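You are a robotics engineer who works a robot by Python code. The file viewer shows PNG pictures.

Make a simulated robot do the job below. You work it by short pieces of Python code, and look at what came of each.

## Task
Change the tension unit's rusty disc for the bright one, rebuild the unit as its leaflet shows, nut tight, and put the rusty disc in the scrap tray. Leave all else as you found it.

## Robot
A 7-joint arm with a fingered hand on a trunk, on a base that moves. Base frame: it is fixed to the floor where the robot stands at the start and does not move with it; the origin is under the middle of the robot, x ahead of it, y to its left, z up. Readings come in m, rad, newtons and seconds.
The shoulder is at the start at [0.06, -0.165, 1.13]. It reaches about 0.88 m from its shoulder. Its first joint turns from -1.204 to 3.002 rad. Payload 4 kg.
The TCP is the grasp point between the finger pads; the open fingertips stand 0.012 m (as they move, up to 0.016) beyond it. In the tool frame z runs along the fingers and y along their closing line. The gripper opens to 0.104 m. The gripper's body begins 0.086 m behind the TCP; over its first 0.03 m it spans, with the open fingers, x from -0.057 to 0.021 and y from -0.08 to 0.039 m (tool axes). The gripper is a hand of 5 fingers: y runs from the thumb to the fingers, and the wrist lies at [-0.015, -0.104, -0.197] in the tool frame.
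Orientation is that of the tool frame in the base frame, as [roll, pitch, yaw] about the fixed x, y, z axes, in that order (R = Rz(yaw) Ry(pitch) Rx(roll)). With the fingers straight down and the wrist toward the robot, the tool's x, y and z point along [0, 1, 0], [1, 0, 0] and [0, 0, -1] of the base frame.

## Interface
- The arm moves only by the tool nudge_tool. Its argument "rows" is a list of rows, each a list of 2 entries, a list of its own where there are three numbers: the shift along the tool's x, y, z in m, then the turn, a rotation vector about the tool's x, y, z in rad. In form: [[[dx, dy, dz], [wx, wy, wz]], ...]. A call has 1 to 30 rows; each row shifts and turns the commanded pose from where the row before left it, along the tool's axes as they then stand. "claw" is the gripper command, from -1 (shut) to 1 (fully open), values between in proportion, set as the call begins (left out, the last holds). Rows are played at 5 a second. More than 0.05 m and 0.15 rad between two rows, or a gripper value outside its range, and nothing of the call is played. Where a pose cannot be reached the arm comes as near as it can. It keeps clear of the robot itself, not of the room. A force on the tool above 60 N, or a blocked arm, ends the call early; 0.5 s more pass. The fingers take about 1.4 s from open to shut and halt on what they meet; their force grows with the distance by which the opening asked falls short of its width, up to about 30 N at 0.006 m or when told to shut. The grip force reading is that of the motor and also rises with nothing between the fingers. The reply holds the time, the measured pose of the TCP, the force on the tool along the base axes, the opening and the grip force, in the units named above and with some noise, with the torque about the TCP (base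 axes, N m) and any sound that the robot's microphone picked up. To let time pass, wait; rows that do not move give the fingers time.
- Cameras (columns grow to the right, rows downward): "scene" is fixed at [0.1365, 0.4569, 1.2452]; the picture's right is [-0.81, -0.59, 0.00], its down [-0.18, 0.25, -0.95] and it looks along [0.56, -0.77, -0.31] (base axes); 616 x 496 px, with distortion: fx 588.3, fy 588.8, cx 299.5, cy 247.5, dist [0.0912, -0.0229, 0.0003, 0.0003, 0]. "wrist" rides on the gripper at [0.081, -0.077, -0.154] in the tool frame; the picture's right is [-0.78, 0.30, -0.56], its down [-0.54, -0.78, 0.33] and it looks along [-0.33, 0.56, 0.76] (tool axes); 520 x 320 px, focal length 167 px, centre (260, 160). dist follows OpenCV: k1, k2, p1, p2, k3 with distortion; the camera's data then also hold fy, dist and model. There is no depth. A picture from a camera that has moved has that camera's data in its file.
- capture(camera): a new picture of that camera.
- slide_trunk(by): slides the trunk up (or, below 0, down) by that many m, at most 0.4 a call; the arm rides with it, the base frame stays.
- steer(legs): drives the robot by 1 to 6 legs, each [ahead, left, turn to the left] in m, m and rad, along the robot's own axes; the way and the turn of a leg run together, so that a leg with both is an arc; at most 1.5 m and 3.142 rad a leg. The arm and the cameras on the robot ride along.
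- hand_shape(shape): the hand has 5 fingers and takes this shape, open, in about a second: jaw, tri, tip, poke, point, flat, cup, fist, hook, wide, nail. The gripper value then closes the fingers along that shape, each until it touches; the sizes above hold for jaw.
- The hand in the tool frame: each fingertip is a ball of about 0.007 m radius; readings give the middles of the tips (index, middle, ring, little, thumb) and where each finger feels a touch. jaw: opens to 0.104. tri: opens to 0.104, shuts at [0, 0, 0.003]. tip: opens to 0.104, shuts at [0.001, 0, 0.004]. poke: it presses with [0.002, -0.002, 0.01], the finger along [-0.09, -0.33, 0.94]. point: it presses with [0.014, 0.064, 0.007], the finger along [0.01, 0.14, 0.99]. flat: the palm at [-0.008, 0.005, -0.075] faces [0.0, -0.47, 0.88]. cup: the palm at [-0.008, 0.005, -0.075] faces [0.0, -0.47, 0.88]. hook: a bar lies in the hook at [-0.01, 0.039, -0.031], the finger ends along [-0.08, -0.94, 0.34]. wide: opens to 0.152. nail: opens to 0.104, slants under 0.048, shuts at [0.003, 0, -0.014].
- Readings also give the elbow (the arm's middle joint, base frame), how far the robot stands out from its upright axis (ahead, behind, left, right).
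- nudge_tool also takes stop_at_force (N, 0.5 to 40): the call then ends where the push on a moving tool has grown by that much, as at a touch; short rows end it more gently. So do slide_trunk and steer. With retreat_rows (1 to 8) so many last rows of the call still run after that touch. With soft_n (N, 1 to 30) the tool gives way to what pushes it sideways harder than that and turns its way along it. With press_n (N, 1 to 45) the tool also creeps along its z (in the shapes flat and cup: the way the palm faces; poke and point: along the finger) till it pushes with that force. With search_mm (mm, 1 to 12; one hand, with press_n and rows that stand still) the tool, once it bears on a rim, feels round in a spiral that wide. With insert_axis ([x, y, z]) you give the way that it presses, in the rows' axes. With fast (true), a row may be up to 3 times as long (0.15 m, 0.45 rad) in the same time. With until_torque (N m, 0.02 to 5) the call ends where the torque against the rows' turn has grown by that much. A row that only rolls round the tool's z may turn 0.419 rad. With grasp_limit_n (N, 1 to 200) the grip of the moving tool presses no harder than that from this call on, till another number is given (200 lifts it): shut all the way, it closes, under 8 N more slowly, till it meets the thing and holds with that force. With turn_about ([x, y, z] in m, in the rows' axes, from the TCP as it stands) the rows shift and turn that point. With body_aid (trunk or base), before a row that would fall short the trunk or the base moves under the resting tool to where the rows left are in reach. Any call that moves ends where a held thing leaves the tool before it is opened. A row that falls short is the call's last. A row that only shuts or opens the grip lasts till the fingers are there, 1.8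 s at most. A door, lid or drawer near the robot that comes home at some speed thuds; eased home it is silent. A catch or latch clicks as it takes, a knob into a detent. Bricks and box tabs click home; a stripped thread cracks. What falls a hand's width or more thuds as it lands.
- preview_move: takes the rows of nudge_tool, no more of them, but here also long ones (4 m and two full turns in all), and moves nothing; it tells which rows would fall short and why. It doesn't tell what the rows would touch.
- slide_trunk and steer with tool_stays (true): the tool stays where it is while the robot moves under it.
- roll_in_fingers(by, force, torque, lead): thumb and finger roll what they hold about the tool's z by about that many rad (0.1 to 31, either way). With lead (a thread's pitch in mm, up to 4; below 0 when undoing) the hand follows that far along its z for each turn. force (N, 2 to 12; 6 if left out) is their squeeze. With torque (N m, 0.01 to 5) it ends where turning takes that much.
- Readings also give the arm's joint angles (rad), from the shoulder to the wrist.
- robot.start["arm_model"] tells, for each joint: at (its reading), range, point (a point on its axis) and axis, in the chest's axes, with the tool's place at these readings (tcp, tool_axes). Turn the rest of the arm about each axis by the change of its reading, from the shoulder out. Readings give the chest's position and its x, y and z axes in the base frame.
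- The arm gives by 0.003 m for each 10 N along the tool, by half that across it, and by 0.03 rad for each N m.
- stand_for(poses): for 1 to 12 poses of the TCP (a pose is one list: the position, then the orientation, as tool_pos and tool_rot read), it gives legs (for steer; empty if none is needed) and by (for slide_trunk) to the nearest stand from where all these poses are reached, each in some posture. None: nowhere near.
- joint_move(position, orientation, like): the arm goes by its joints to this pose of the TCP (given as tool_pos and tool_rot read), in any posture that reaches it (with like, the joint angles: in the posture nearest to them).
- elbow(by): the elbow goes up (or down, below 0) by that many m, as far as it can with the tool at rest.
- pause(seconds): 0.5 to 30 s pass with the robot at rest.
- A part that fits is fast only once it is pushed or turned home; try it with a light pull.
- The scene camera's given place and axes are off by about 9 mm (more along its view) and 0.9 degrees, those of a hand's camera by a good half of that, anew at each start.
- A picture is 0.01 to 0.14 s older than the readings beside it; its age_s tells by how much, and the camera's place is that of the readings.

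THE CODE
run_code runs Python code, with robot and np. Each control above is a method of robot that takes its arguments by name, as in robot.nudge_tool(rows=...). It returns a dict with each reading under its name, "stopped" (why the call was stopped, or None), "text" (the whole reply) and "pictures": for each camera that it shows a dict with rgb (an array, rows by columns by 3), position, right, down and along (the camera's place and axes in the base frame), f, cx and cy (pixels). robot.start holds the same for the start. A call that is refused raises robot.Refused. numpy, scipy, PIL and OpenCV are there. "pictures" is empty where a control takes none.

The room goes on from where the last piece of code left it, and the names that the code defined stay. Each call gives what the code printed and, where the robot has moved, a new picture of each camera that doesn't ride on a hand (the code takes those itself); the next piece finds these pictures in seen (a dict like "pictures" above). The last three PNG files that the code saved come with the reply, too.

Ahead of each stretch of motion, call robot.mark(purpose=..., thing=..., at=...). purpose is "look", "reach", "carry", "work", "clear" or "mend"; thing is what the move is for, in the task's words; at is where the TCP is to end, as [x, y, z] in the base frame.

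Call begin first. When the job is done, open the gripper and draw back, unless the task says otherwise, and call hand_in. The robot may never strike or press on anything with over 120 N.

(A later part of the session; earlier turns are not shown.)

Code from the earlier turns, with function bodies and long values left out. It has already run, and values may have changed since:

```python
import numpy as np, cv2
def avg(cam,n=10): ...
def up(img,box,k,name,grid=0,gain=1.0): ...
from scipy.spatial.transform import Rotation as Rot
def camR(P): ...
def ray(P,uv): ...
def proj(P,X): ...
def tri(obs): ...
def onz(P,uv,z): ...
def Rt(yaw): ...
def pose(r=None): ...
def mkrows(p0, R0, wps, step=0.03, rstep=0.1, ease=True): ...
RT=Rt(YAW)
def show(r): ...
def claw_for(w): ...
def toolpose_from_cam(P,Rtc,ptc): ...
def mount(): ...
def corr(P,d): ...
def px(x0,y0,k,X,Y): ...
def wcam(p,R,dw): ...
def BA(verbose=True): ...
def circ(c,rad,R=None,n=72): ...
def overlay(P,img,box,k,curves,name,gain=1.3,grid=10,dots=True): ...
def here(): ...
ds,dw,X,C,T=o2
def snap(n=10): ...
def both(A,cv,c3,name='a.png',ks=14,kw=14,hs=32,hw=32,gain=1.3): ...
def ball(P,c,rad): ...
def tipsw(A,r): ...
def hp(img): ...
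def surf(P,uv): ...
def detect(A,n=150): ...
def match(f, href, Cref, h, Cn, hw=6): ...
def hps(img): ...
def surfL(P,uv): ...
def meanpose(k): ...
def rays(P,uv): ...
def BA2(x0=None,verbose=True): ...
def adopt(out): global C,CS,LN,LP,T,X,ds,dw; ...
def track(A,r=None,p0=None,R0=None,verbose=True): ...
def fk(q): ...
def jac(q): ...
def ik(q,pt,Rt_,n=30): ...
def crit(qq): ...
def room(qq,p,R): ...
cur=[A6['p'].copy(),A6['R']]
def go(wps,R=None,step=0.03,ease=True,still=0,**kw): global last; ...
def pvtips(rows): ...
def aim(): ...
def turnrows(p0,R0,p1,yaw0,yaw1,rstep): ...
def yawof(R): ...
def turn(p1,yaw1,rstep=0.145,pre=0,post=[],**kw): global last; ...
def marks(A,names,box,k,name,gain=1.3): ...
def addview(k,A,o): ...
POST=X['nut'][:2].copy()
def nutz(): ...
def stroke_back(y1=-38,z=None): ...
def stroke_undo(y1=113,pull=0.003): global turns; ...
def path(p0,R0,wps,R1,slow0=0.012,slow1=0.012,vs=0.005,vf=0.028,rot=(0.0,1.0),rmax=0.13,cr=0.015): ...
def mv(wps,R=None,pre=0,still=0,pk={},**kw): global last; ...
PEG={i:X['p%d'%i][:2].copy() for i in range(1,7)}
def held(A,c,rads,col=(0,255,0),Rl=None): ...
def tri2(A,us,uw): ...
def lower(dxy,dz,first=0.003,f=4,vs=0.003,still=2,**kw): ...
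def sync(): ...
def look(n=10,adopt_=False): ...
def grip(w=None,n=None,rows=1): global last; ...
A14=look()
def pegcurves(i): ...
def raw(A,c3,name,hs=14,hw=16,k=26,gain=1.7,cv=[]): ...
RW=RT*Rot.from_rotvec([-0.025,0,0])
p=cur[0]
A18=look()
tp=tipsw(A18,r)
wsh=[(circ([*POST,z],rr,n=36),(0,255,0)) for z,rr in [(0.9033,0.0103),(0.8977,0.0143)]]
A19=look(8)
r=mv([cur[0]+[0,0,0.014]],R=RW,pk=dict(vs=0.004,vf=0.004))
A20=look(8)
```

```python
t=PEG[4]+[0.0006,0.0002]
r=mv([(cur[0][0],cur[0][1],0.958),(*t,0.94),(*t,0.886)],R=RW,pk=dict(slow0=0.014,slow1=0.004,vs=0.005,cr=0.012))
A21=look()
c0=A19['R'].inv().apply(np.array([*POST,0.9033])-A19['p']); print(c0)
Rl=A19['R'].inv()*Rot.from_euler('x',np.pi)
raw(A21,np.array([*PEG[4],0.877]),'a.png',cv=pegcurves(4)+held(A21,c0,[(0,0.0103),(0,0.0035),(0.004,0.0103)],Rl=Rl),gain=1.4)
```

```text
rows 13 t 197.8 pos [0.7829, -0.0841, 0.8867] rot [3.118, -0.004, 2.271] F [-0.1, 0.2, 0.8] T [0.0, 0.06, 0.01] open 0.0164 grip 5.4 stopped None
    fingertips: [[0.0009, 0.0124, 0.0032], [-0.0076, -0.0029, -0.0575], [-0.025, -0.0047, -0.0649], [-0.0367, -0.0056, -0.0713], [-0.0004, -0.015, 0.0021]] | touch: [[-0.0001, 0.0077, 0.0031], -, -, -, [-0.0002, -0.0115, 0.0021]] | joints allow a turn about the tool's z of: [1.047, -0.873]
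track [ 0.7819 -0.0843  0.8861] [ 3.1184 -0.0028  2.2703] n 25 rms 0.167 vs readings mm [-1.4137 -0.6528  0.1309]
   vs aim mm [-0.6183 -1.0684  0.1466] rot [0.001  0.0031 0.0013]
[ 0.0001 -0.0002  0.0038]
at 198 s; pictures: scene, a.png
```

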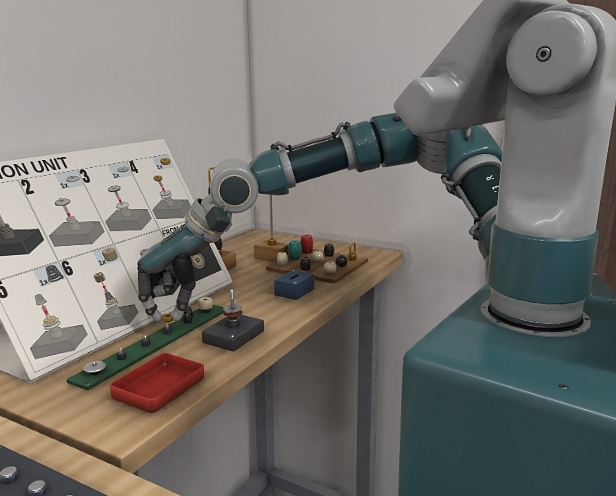

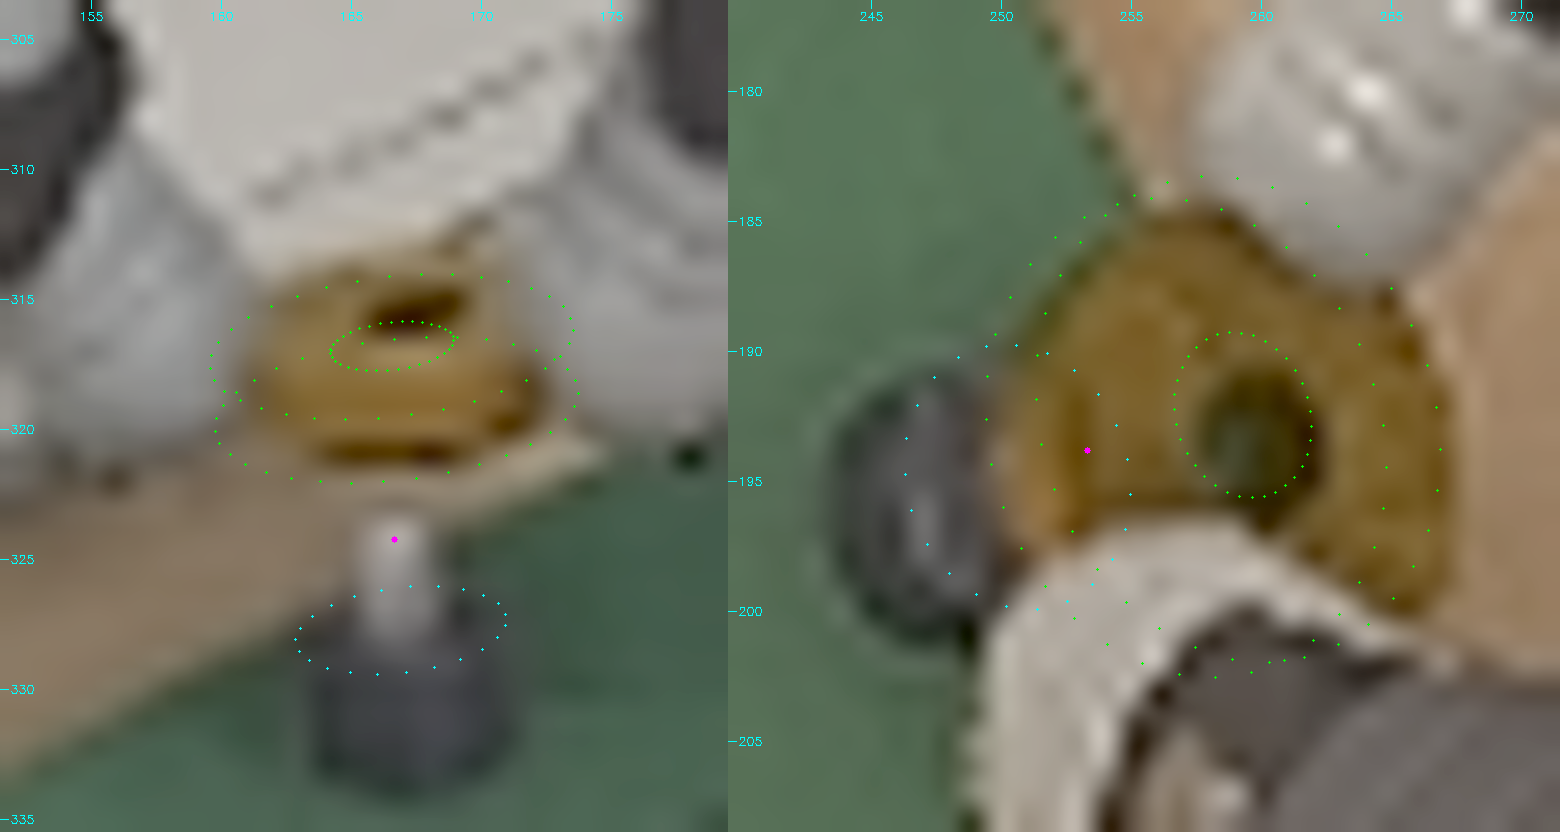

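```python
Xw=tri2(A21,(167.3,315.8),(259.8,193.5)); print((PEG[4]-Xw[:2])*1000)
raw(A21,np.array([*PEG[4],0.877]),'a.png',cv=pegcurves(4)+[(circ(Xw,0.0103,n=36),(0,255,0)),(circ(Xw,0.0033,n=20),(0,255,0)),(circ(Xw-[0,0,0.004],0.0098,n=36),(255,255,0)),(circ([*PEG[4],0.857],0.006,n=24),(255,255,0))],gain=1.4)
```

```text
point [ 0.7809 -0.0853  0.8837] miss [0.0002, 0.0002] in tool mm [-0.1844 -1.4621  2.4574]
[0.9788 1.9085]
at 198 s; pictures: a.png
```

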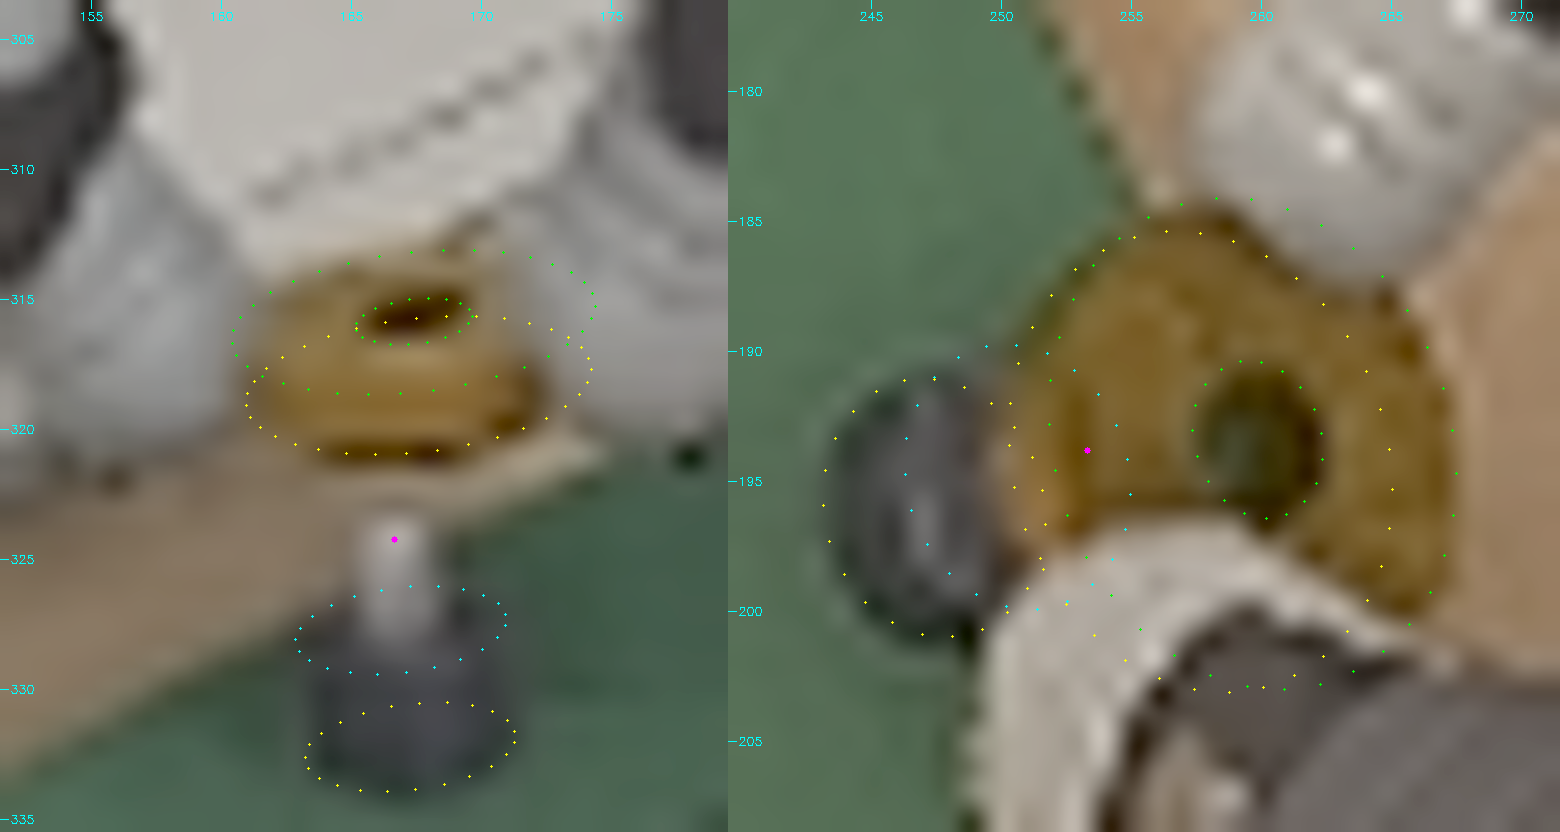

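```python
r=lower(np.array([0.0011,0.0019]),0.0153,f=3)
A22=look()
raw(A22,np.array([*PEG[4],0.868]),'a.png',cv=[(circ([*PEG[4],0.869],0.0103,n=30),(0,255,0)),(np.array([X['p4']]),(255,0,255))],gain=1.4)
```

```text
rows 8 t 199.5 pos [0.7832, -0.0823, 0.8707] rot [3.118, -0.004, 2.271] F [-0.5, 0.6, 1.0] T [0.03, 0.02, -0.01] open 0.0167 grip 6.4 stopped None
    mean force: [-0.41, -0.36, -0.03] | fingertips: [[0.0009, 0.0124, 0.0032], [-0.0076, -0.0029, -0.0575], [-0.025, -0.0047, -0.0649], [-0.0367, -0.0056, -0.0713], [-0.0004, -0.015, 0.0021]] | touch: [[-0.0003, 0.0089, 0.0029], -, -, -, [0.0001, -0.011, 0.0018]] | joints allow a turn about the tool's z of: [1.047, -0.873]
track [ 0.7828 -0.0815  0.872 ] [ 3.1188 -0.0021  2.2704] n 23 rms 0.199 vs readings mm [-0.4119  0.1662  2.0237]
   vs aim mm [-0.7992 -0.2256  1.2532] rot [0.0002 0.003  0.0015]
at 200 s; pictures: scene, a.png
```

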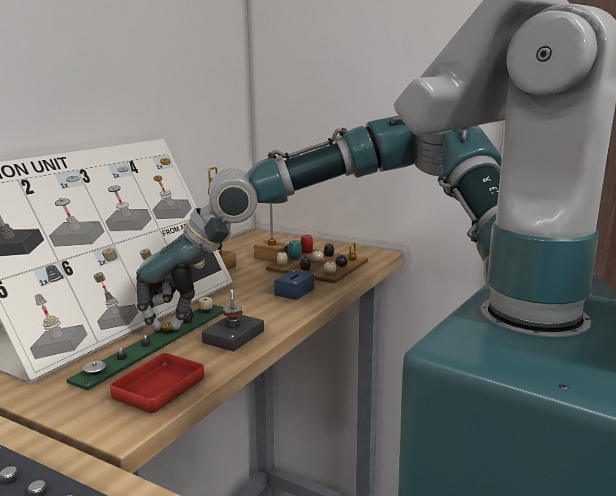

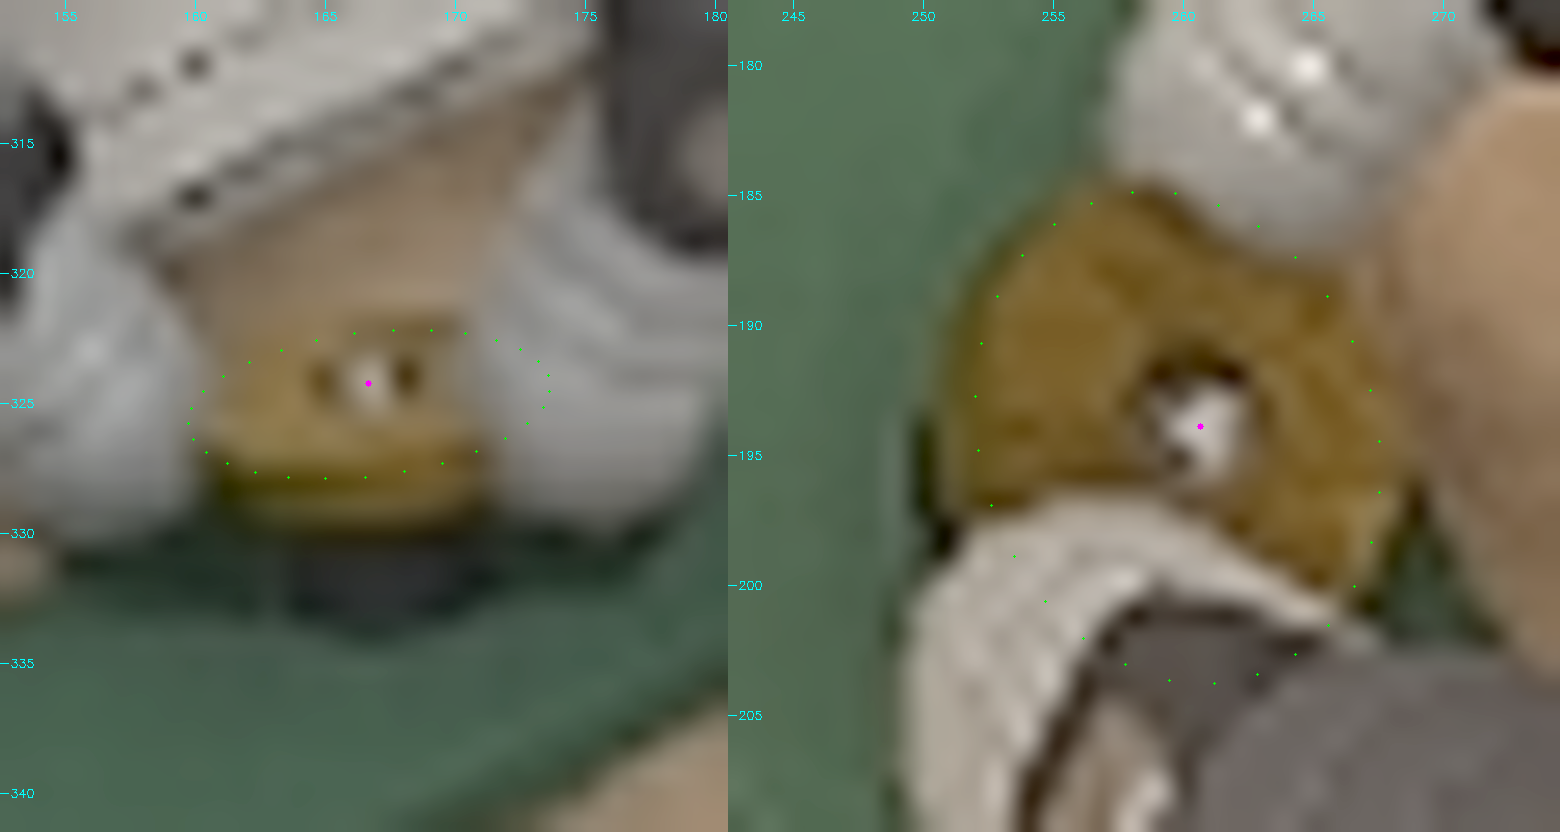

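```python
WSHGRIP=A22['p'].copy()
RD=RT*Rot.from_rotvec([0,0.1,0])*Rot.from_rotvec([-0.035,0,0])
def tcp_for(c,R,off=(0,-0.0003,0.003)): return np.array(c)-R.apply(off)
robot.mark(purpose='clear',thing='brass washer of the tension unit',at=cur[0].tolist())
grip(0.031)
tg=tcp_for((*POST,0.8972),RD)+[0.0004,0.0002,0]
robot.mark(purpose='reach',thing='grey upper disc of the tension unit',at=tg.tolist())
p=cur[0]
r=mv([(p[0],p[1],0.945),(tg[0],tg[1],0.965),tg],R=RD,pk=dict(slow0=0.008,slow1=0.016,vs=0.007,rot=(0.1,0.7)),claw=claw_for(0.039))
A23=look()
tp=tipsw(A23,r); print(tp[0],tp[4])
dsc=[(circ([*POST,z],rr,n=36),(0,255,0)) for z,rr in [(0.8977,0.0143),(0.8905,0.0143)]]
both(A23,dsc+[(np.array([tp[0],tp[4]]),(255,0,0))],np.array([*POST,0.905]),ks=13,kw=13,hs=28,hw=28)
up(A23['S'],(150,295,215,340),14,'b.png',5,1.3)
```

```text
t 201.0 pos [0.7822, -0.0815, 0.8712] rot [3.118, -0.004, 2.271] F [-0.1, 0.4, 0.0] T [-0.03, -0.02, 0.0] open 0.0327 grip 0.0 stopped None
    mean force: [-0.19, -0.07, 0.71] | fingertips: [[-0.0003, 0.0223, 0.0036], [-0.0092, -0.0025, -0.0496], [-0.0246, -0.0067, -0.0571], [-0.0369, -0.0082, -0.0654], [0.0001, -0.0236, 0.0011]] | joints allow a turn about the tool's z of: [1.047, -0.873]
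rows 13 t 204.1 pos [0.6967, -0.1385, 0.8997] rot [3.11, -0.101, 2.269] F [0.2, -0.1, -0.2] T [-0.01, 0.04, 0.0] open 0.0404 grip 0.1 stopped None
    fingertips: [[0.0003, 0.0259, 0.0044], [-0.0083, -0.0034, -0.0486], [-0.0254, -0.007, -0.0556], [-0.0363, -0.0085, -0.0612], [0.0001, -0.0285, 0.0019]] | joints allow a turn about the tool's z of: [2.094, -1.92]
track [ 0.6971 -0.1384  0.8991] [ 3.1107 -0.1     2.2683] n 54 rms 0.135 vs readings mm [0.2377 0.1278 0.0556]
   vs aim mm [-0.4402 -0.0665 -1.0775] rot [-0.0026  0.0031 -0.0003]
[ 0.7166 -0.1212  0.8956] [ 0.675  -0.1563  0.8964]
at 204 s; pictures: scene, a.png, b.png
```

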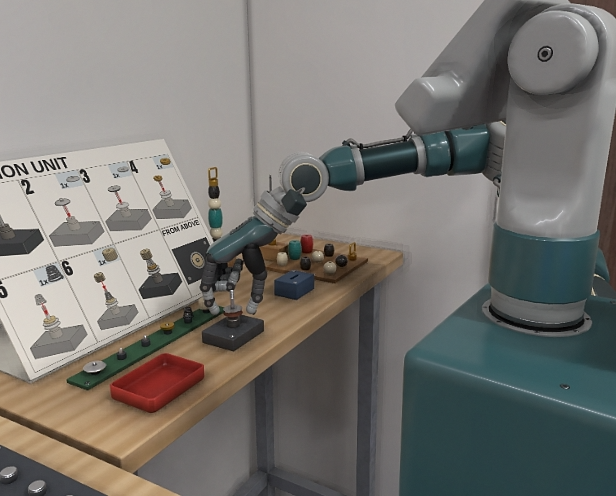

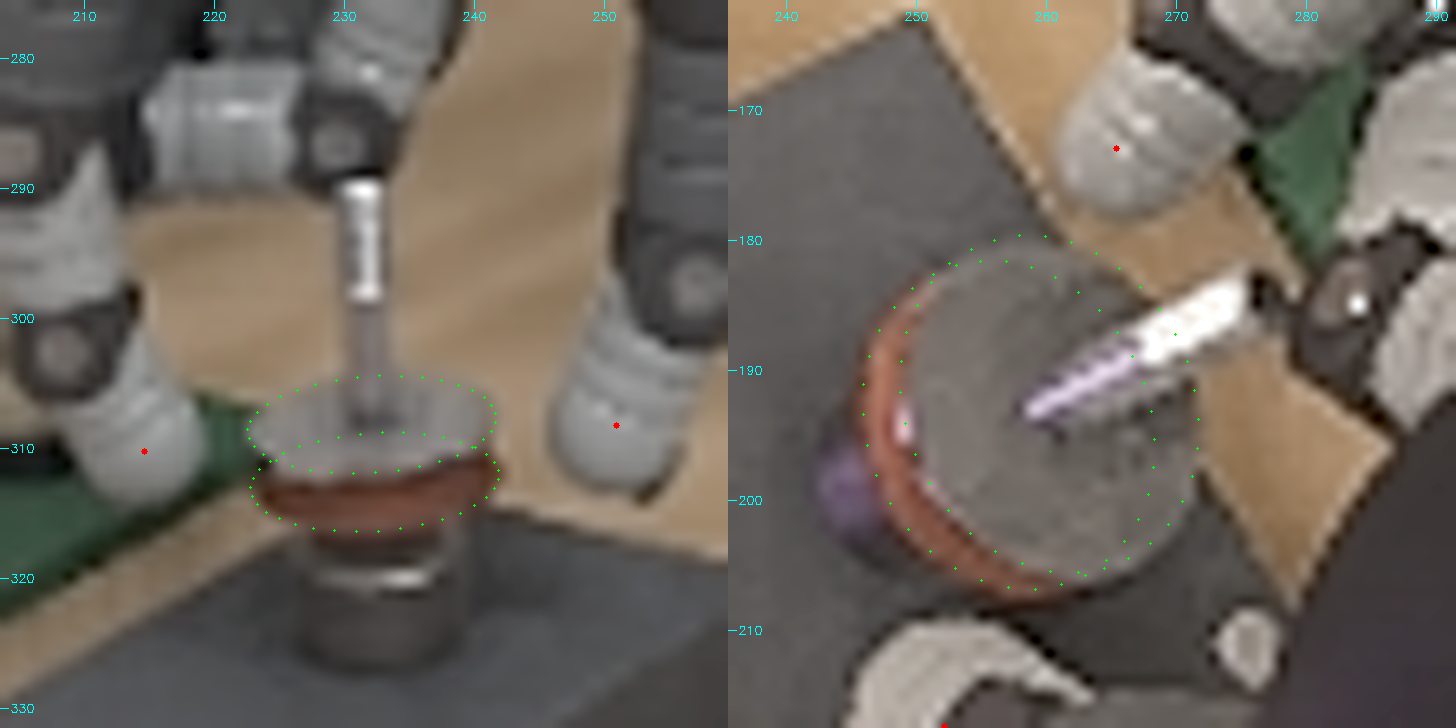

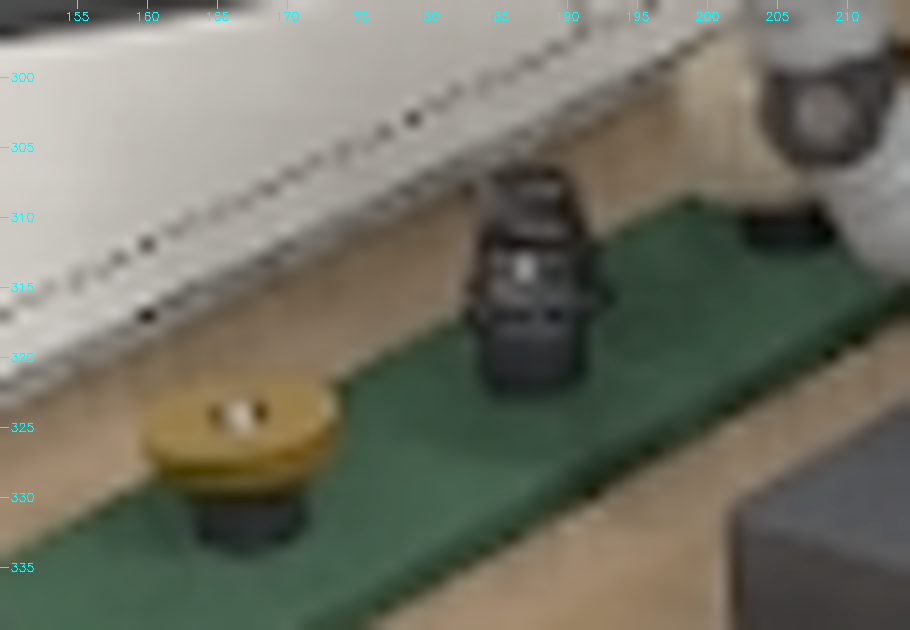

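```python
r=mv([cur[0]+[0.0,0,0.0011]],R=RD,still=6,claw=-1,grasp_limit_n=5)
A24=look(8)
both(A24,[],np.array([*POST,0.900]),ks=18,kw=18,hs=20,hw=20)
```

```text
rows 7 t 206.0 pos [0.6968, -0.1404, 0.9005] rot [3.108, -0.099, 2.269] F [0.4, 1.8, 0.3] T [0.03, -0.01, 0.01] open 0.0246 grip 4.7 stopped None
    mean force: [0.75, 0.77, 0.04] | fingertips: [[0.0, 0.0177, 0.0042], [-0.0078, -0.003, -0.054], [-0.026, -0.0058, -0.0622], [-0.0358, -0.0081, -0.0671], [0.0, -0.0197, 0.0025]] | touch: [[0.0002, 0.0132, 0.0035], -, -, -, [0.0004, -0.0139, 0.0031]] | joints allow a turn about the tool's z of: [2.094, -1.92]
track [ 0.6974 -0.1389  0.9008] [ 3.1092 -0.099   2.2682] n 55 rms 0.137 vs readings mm [-0.1656  0.4742  0.836 ]
   vs aim mm [-0.0851 -0.6004 -0.5088] rot [-0.0024  0.0013 -0.0005]
at 206 s; pictures: scene, a.png
```

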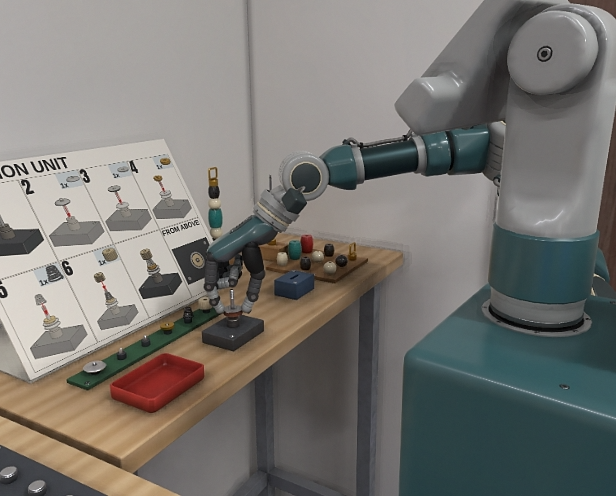

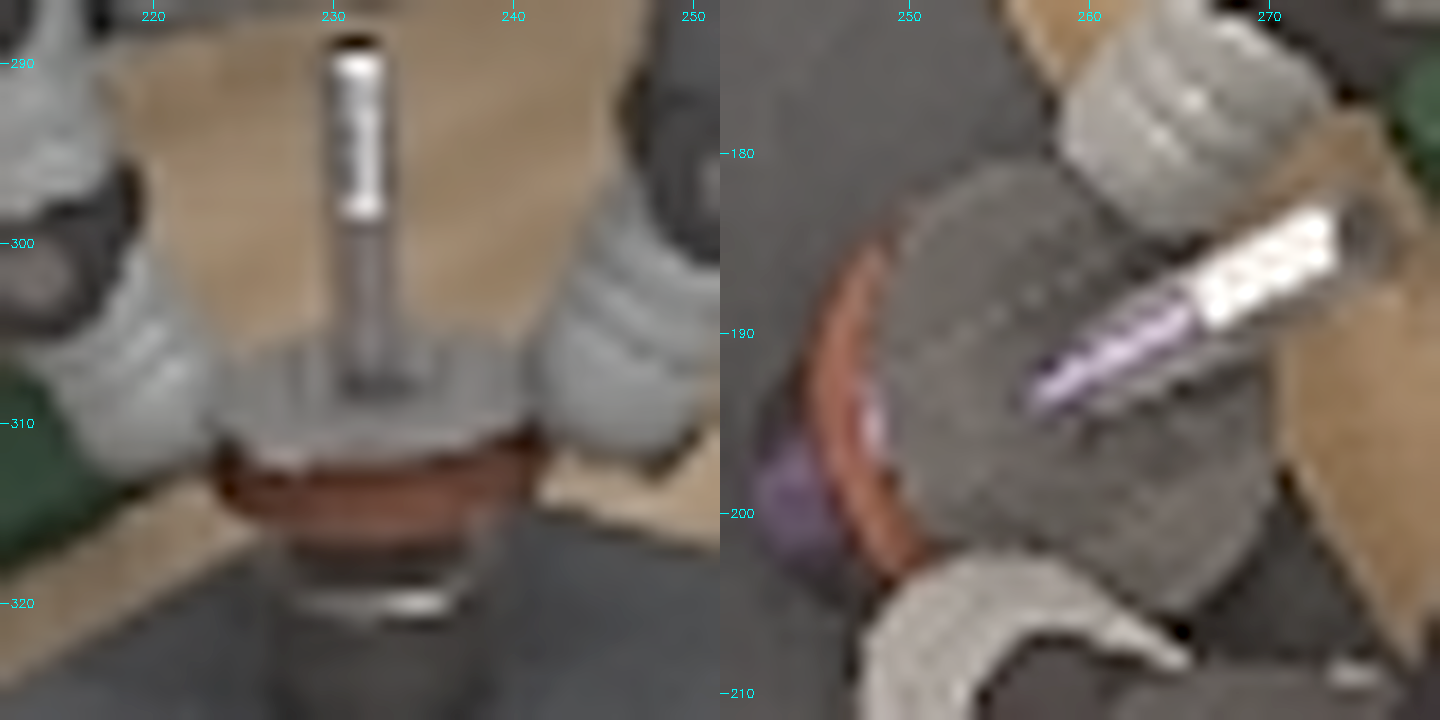

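```python
robot.mark(purpose='carry',thing='grey upper disc of the tension unit',at=[*PEG[3],0.872])
r=mv([cur[0]+[0,0,0.02]],R=RD,pk=dict(vs=0.004,vf=0.004))
A25=look(8)
both(A25,[],np.array([*POST,0.910]),ks=16,kw=16,hs=22,hw=22)
```

```text
rows 6 t 207.7 pos [0.6974, -0.14, 0.9201] rot [3.11, -0.099, 2.269] F [-0.9, 0.1, -1.0] T [0.01, 0.0, 0.0] open 0.0172 grip 4.2 stopped None
    fingertips: [[0.0022, 0.0136, 0.0047], [-0.0086, -0.0032, -0.0569], [-0.0247, -0.0043, -0.064], [-0.0362, -0.006, -0.0688], [0.0017, -0.0173, 0.0029]] | touch: [[-0.0023, 0.0141, 0.0113], -, -, -, [0.0004, -0.0114, 0.0045]] | joints allow a turn about the tool's z of: [2.094, -1.92]
track [ 0.6978 -0.1402  0.9208] [ 3.1105 -0.0993  2.2679] n 60 rms 0.141 vs readings mm [-0.2331 -0.4913  0.5584]
   vs aim mm [ 0.2759 -1.8374 -0.5022] rot [-0.003   0.0025 -0.0006]
at 208 s; pictures: scene, a.png
```

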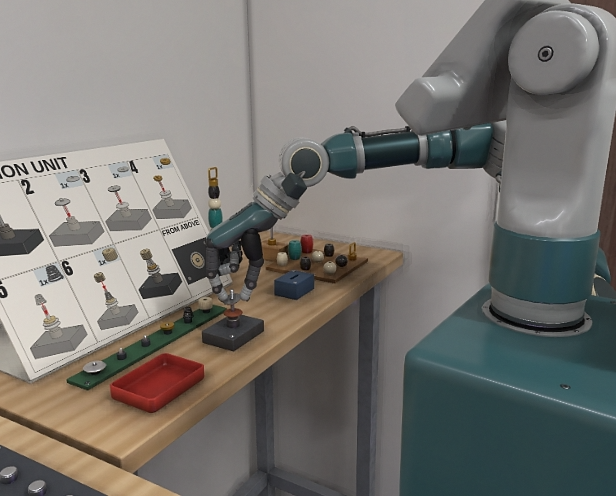

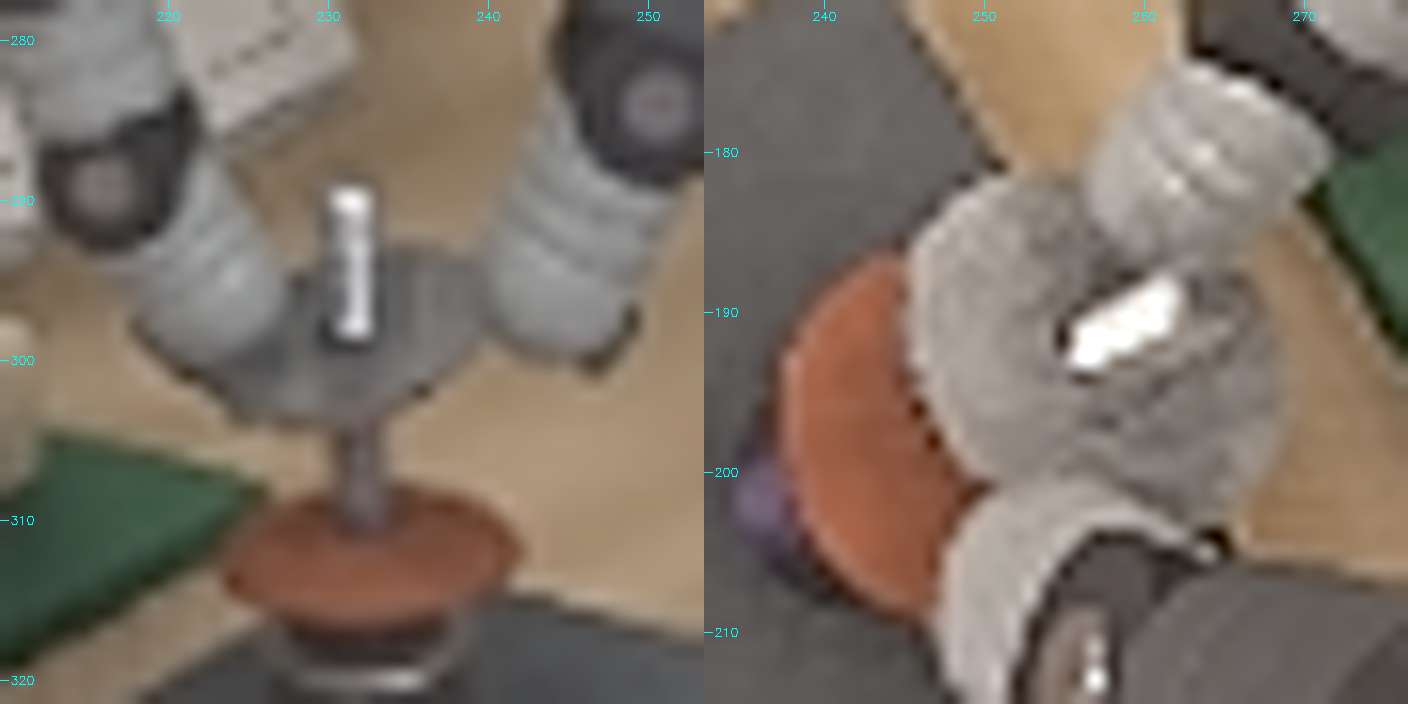

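```python
robot.mark(purpose='mend',thing='grey upper disc of the tension unit',at=(cur[0]+[0,0,-0.0205]).tolist())
pz=cur[0].copy()
r=mv([cur[0]+[0,0,-0.014]],R=RD,pk=dict(vs=0.004,vf=0.004),stop_at_force=5)
A26=look(8)
both(A26,[],np.array([*POST,0.903]),ks=16,kw=16,hs=22,hw=22)
```

```text
rows 4 t 209.0 pos [0.6982, -0.1397, 0.9073] rot [3.108, -0.099, 2.269] F [0.1, -1.2, 1.4] T [0.03, 0.02, 0.04] open 0.0175 grip 5.1 stopped None
    fingertips: [[0.0022, 0.0136, 0.0047], [-0.0086, -0.0032, -0.0569], [-0.0247, -0.0043, -0.064], [-0.0362, -0.006, -0.0688], [0.0002, -0.0169, 0.0035]] | touch: [[-0.0027, 0.0135, 0.0098], -, -, -, [0.0009, -0.012, 0.0034]] | joints allow a turn about the tool's z of: [2.094, -1.92]
track [ 0.6976 -0.1396  0.9078] [ 3.1099 -0.0983  2.2673] n 56 rms 0.13 vs readings mm [-0.27   -0.6597  1.0235]
   vs aim mm [ 0.1177 -1.3314  0.5484] rot [-0.0034  0.0014 -0.0013]
at 209 s; pictures: scene, a.png
```

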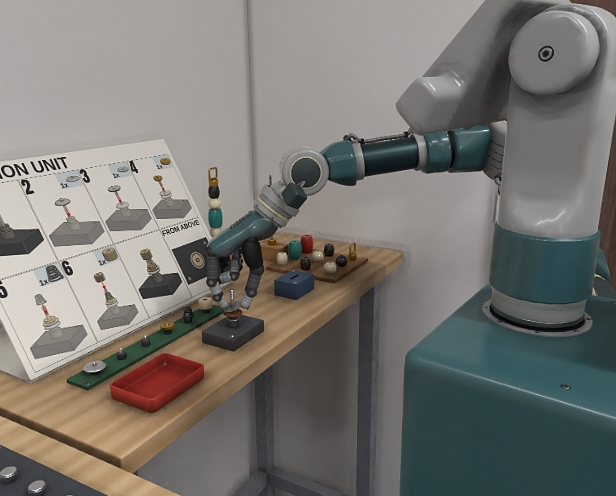

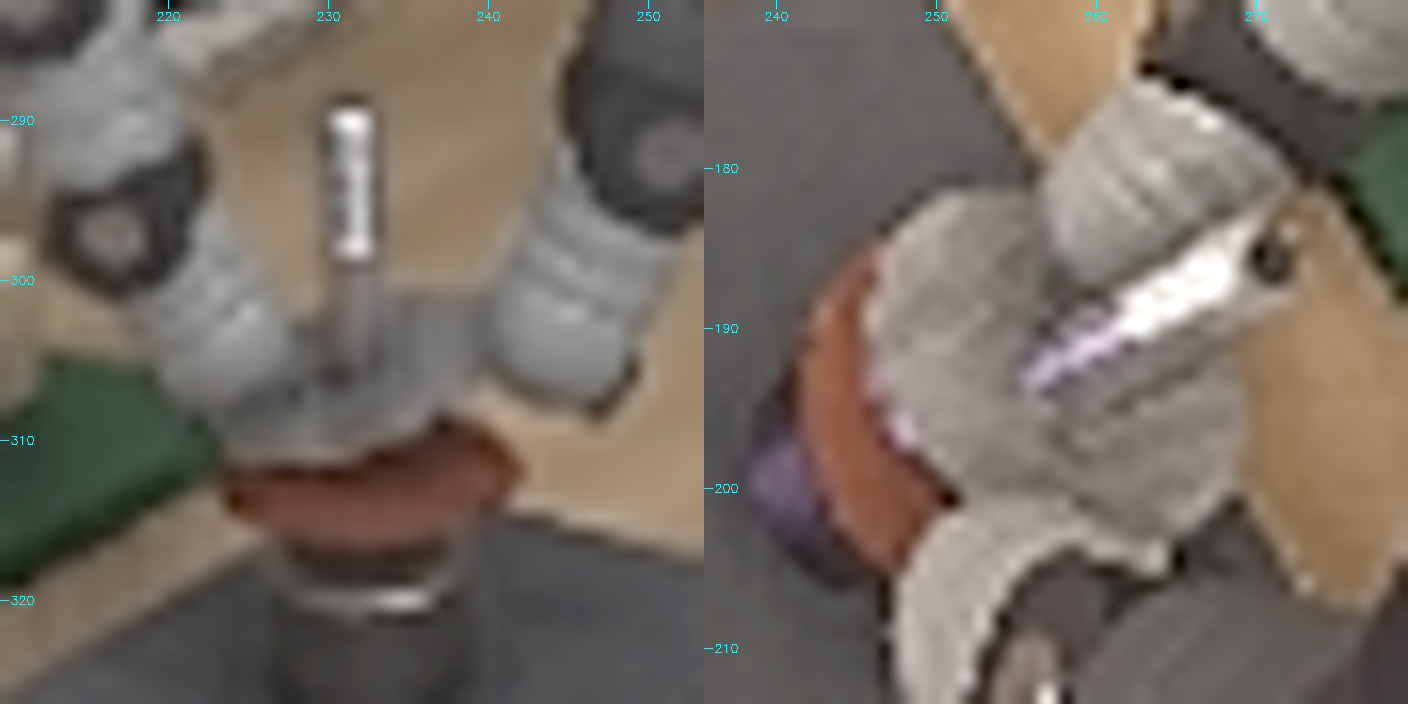

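```python
grip(0.038)
GOFF=np.array([0.0002,-0.0014,0.003])
want=tcp_for((*POST,0.8966),RD,GOFF); print('want',want)
r=mv([want+[0.0001,0.0009,0.0]],R=RD,pk=dict(vs=0.003,vf=0.003))
A27=look(8); print('off mm',(A27['p']-want)*1000,'tool',RD.inv().apply(A27['p']-want)*1000)
tp=tipsw(A27,r); print(tp[0],tp[4])
both(A27,dsc+[(np.array([tp[0],tp[4]]),(255,0,0))],np.array([*POST,0.900]),ks=14,kw=14,hs=25,hw=25)
```

```text
t 210.7 pos [0.6985, -0.1408, 0.9073] rot [3.108, -0.099, 2.269] F [-0.1, 0.8, 0.6] T [-0.02, -0.02, 0.01] open 0.0397 grip 0.1 stopped None
    mean force: [-0.2, -0.38, 0.32] | fingertips: [[-0.0002, 0.0263, 0.0044], [-0.0079, -0.0043, -0.0472], [-0.0247, -0.0062, -0.0566], [-0.0356, -0.0082, -0.0635], [0.0004, -0.027, 0.0028]] | joints allow a turn about the tool's z of: [2.094, -1.92]
want [ 0.6981 -0.138   0.8996]
rows 3 t 211.7 pos [0.6985, -0.1392, 0.8993] rot [3.11, -0.099, 2.269] F [0.2, -0.1, -0.2] T [-0.04, 0.02, 0.03] open 0.0397 grip 0.0 stopped None
    fingertips: [[-0.0002, 0.0263, 0.0044], [-0.0079, -0.0043, -0.0472], [-0.0251, -0.0063, -0.0568], [-0.0359, -0.0081, -0.0625], [0.0004, -0.027, 0.0028]] | joints allow a turn about the tool's z of: [2.094, -1.92]
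track [ 0.6973 -0.1381  0.8992] [ 3.1104 -0.1     2.2682] n 54 rms 0.136 vs readings mm [-0.7357  0.4921  0.7462]
   vs aim mm [-0.8424 -0.9937 -0.4276] rot [-0.0025  0.0029 -0.0003]
off mm [-0.7424 -0.0937 -0.4276] tool [ 0.3607 -0.6448  0.4437]
[ 0.7175 -0.121   0.8956] [ 0.6762 -0.1547  0.8956]
at 212 s; pictures: scene, a.png
```

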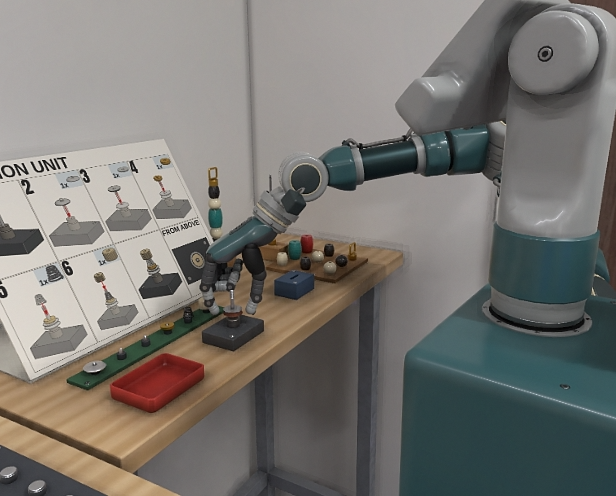

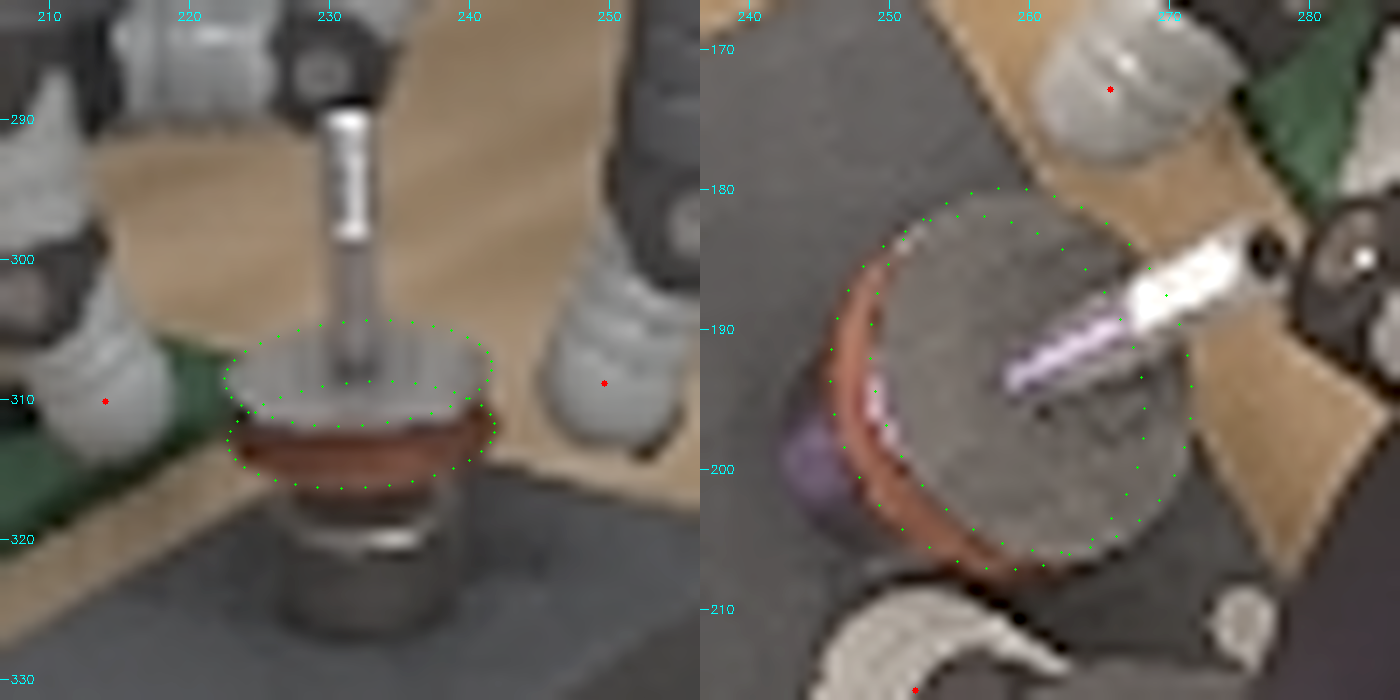

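```python
r=mv([cur[0]+[0.0005,0.0003,0.0005]],R=RD,still=4,claw=-1,grasp_limit_n=9)
A28=look(8); print('off mm tool',RD.inv().apply(A28['p']-want)*1000)
both(A28,[],np.array([*POST,0.900]),'b.png',ks=18,kw=18,hs=20,hw=20)
robot.mark(purpose='carry',thing='grey upper disc of the tension unit',at=[*PEG[3],0.872])
r=mv([cur[0]+[0,0,0.009]],R=RD,pk=dict(vs=0.003,vf=0.003),still=2,stop_at_force=3)
A29=look(8); print('off mm tool',RD.inv().apply((A29['p']-want)*[1,1,0])*1000)
both(A29,[],np.array([*POST,0.905]),ks=18,kw=18,hs=20,hw=20)
```

```text
rows 5 t 214.2 pos [0.6988, -0.1378, 0.9017] rot [3.106, -0.1, 2.268] F [-0.9, -0.6, 4.4] T [-0.03, 0.02, 0.01] open 0.0171 grip 8.4 stopped None
    mean force: [-0.52, -0.05, 4.03] | fingertips: [[0.0005, 0.0107, 0.0028], [-0.0078, -0.0016, -0.0577], [-0.0248, -0.0053, -0.0648], [-0.0361, -0.0055, -0.0697], [0.0011, -0.0137, 0.0017]] | touch: [[-0.0034, 0.011, 0.0067], -, -, -, [-0.0029, -0.0146, 0.0082]] | joints allow a turn about the tool's z of: [2.094, -1.92]
track [ 0.6987 -0.1369  0.902 ] [ 3.107  -0.098   2.2682] n 55 rms 0.144 vs readings mm [0.032  0.4142 0.243 ]
   vs aim mm [ 0.011  -0.1027  1.9123] rot [-0.0018 -0.001  -0.0007]
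off mm tool [ 0.6865  1.2551 -2.313 ]
rows 6 t 215.6 pos [0.6988, -0.1379, 0.9054] rot [3.11, -0.098, 2.269] F [-1.1, -0.5, -2.3] T [-0.01, 0.03, -0.02] open 0.0122 grip 9.2 stopped None
    mean force: [-0.44, -0.34, -2.05] | fingertips: [[0.0019, 0.0082, 0.0024], [-0.0086, -0.0021, -0.0576], [-0.0245, -0.0049, -0.0652], [-0.0367, -0.0061, -0.0704], [-0.0002, -0.01, 0.0015]] | touch: [[0.003, 0.0137, -0.0127], -, -, -, [0.0, -0.0042, 0.0021]] | joints allow a turn about the tool's z of: [2.094, -1.92]
track [ 0.6989 -0.1375  0.9069] [ 3.111  -0.0989  2.2677] n 55 rms 0.131 vs readings mm [-0.4498 -0.4536  0.5007]
   vs aim mm [ 0.2012 -0.7273 -2.1855] rot [-0.0036  0.0027 -0.0008]
off mm tool [-0.1521  0.9176  0.0169]
at 216 s; pictures: scene, b.png, a.png
```

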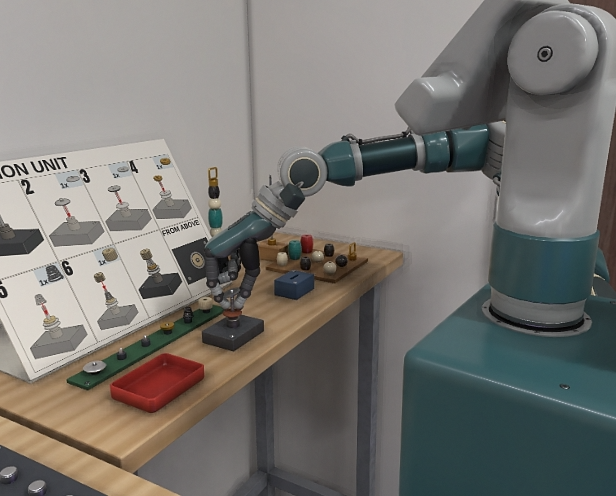

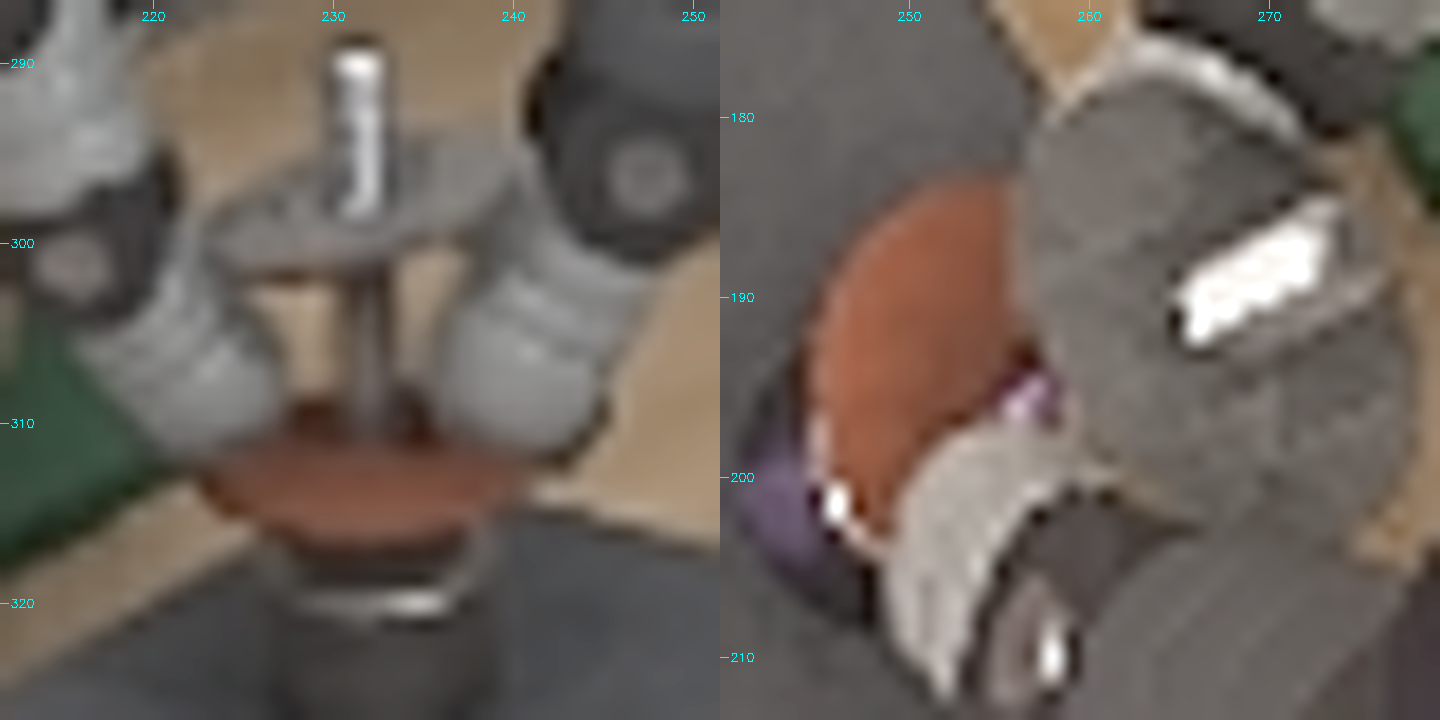

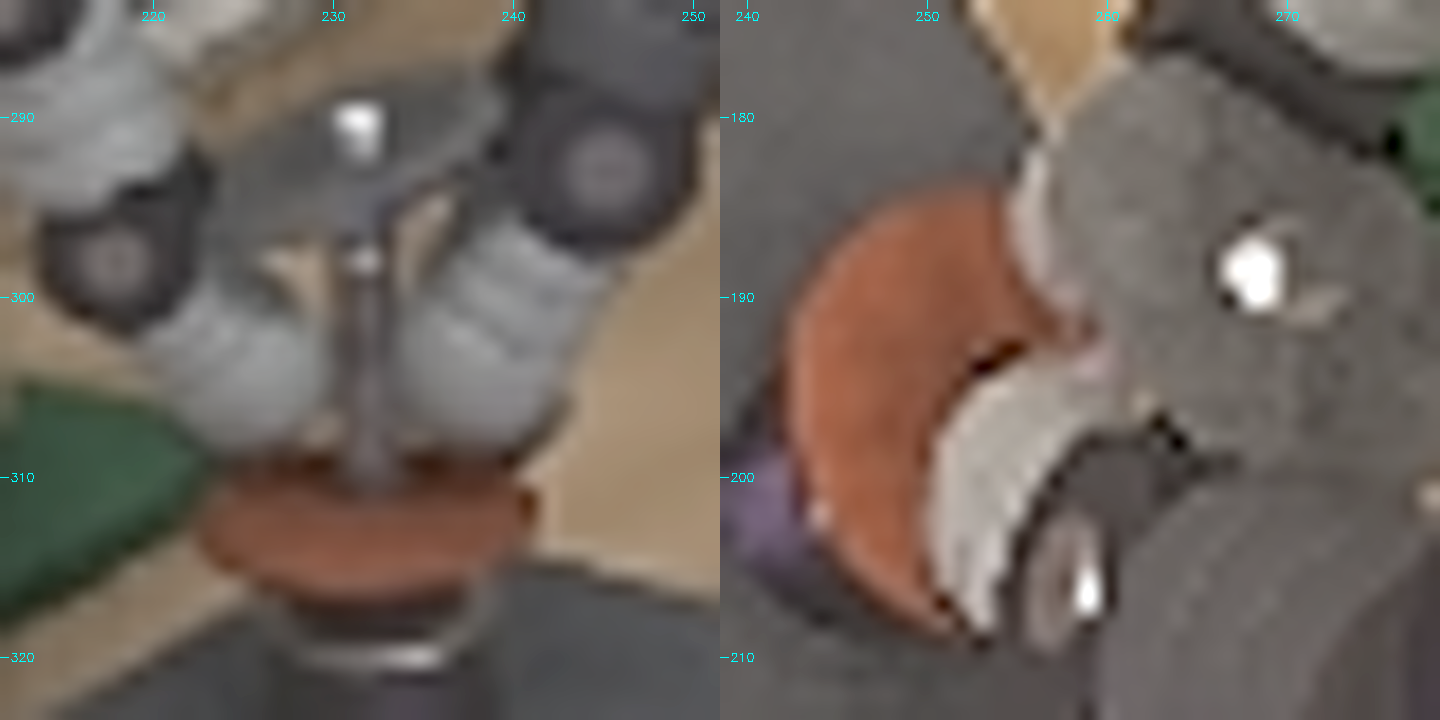

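```python
robot.mark(purpose='mend',thing='grey upper disc of the tension unit',at=(cur[0]+[0,0,-0.004]).tolist())
r=mv([cur[0]+[0,0,-0.004]],R=RD,pk=dict(vs=0.002,vf=0.002),still=3,claw=claw_for(0.038))
A30=look(8)
both(A30,dsc,np.array([*POST,0.905]),ks=14,kw=14,hs=25,hw=25)
```

```text
rows 5 t 217.1 pos [0.6989, -0.1385, 0.9034] rot [3.109, -0.098, 2.269] F [-0.5, 0.3, 0.1] T [-0.02, -0.01, -0.01] open 0.0373 grip 0.0 stopped None
    mean force: [-0.19, 0.31, 0.05] | fingertips: [[-0.0002, 0.0261, 0.0048], [-0.0088, -0.0039, -0.0481], [-0.0247, -0.0061, -0.0571], [-0.0362, -0.0081, -0.063], [0.0004, -0.027, 0.0031]] | joints allow a turn about the tool's z of: [2.094, -1.92]
track [ 0.6984 -0.1377  0.9041] [ 3.1097 -0.0991  2.2683] n 55 rms 0.133 vs readings mm [-0.3042  0.0128  0.769 ]
   vs aim mm [-0.2712 -0.9773 -0.9935] rot [-0.0027  0.0018 -0.0003]
at 217 s; pictures: scene, a.png
```

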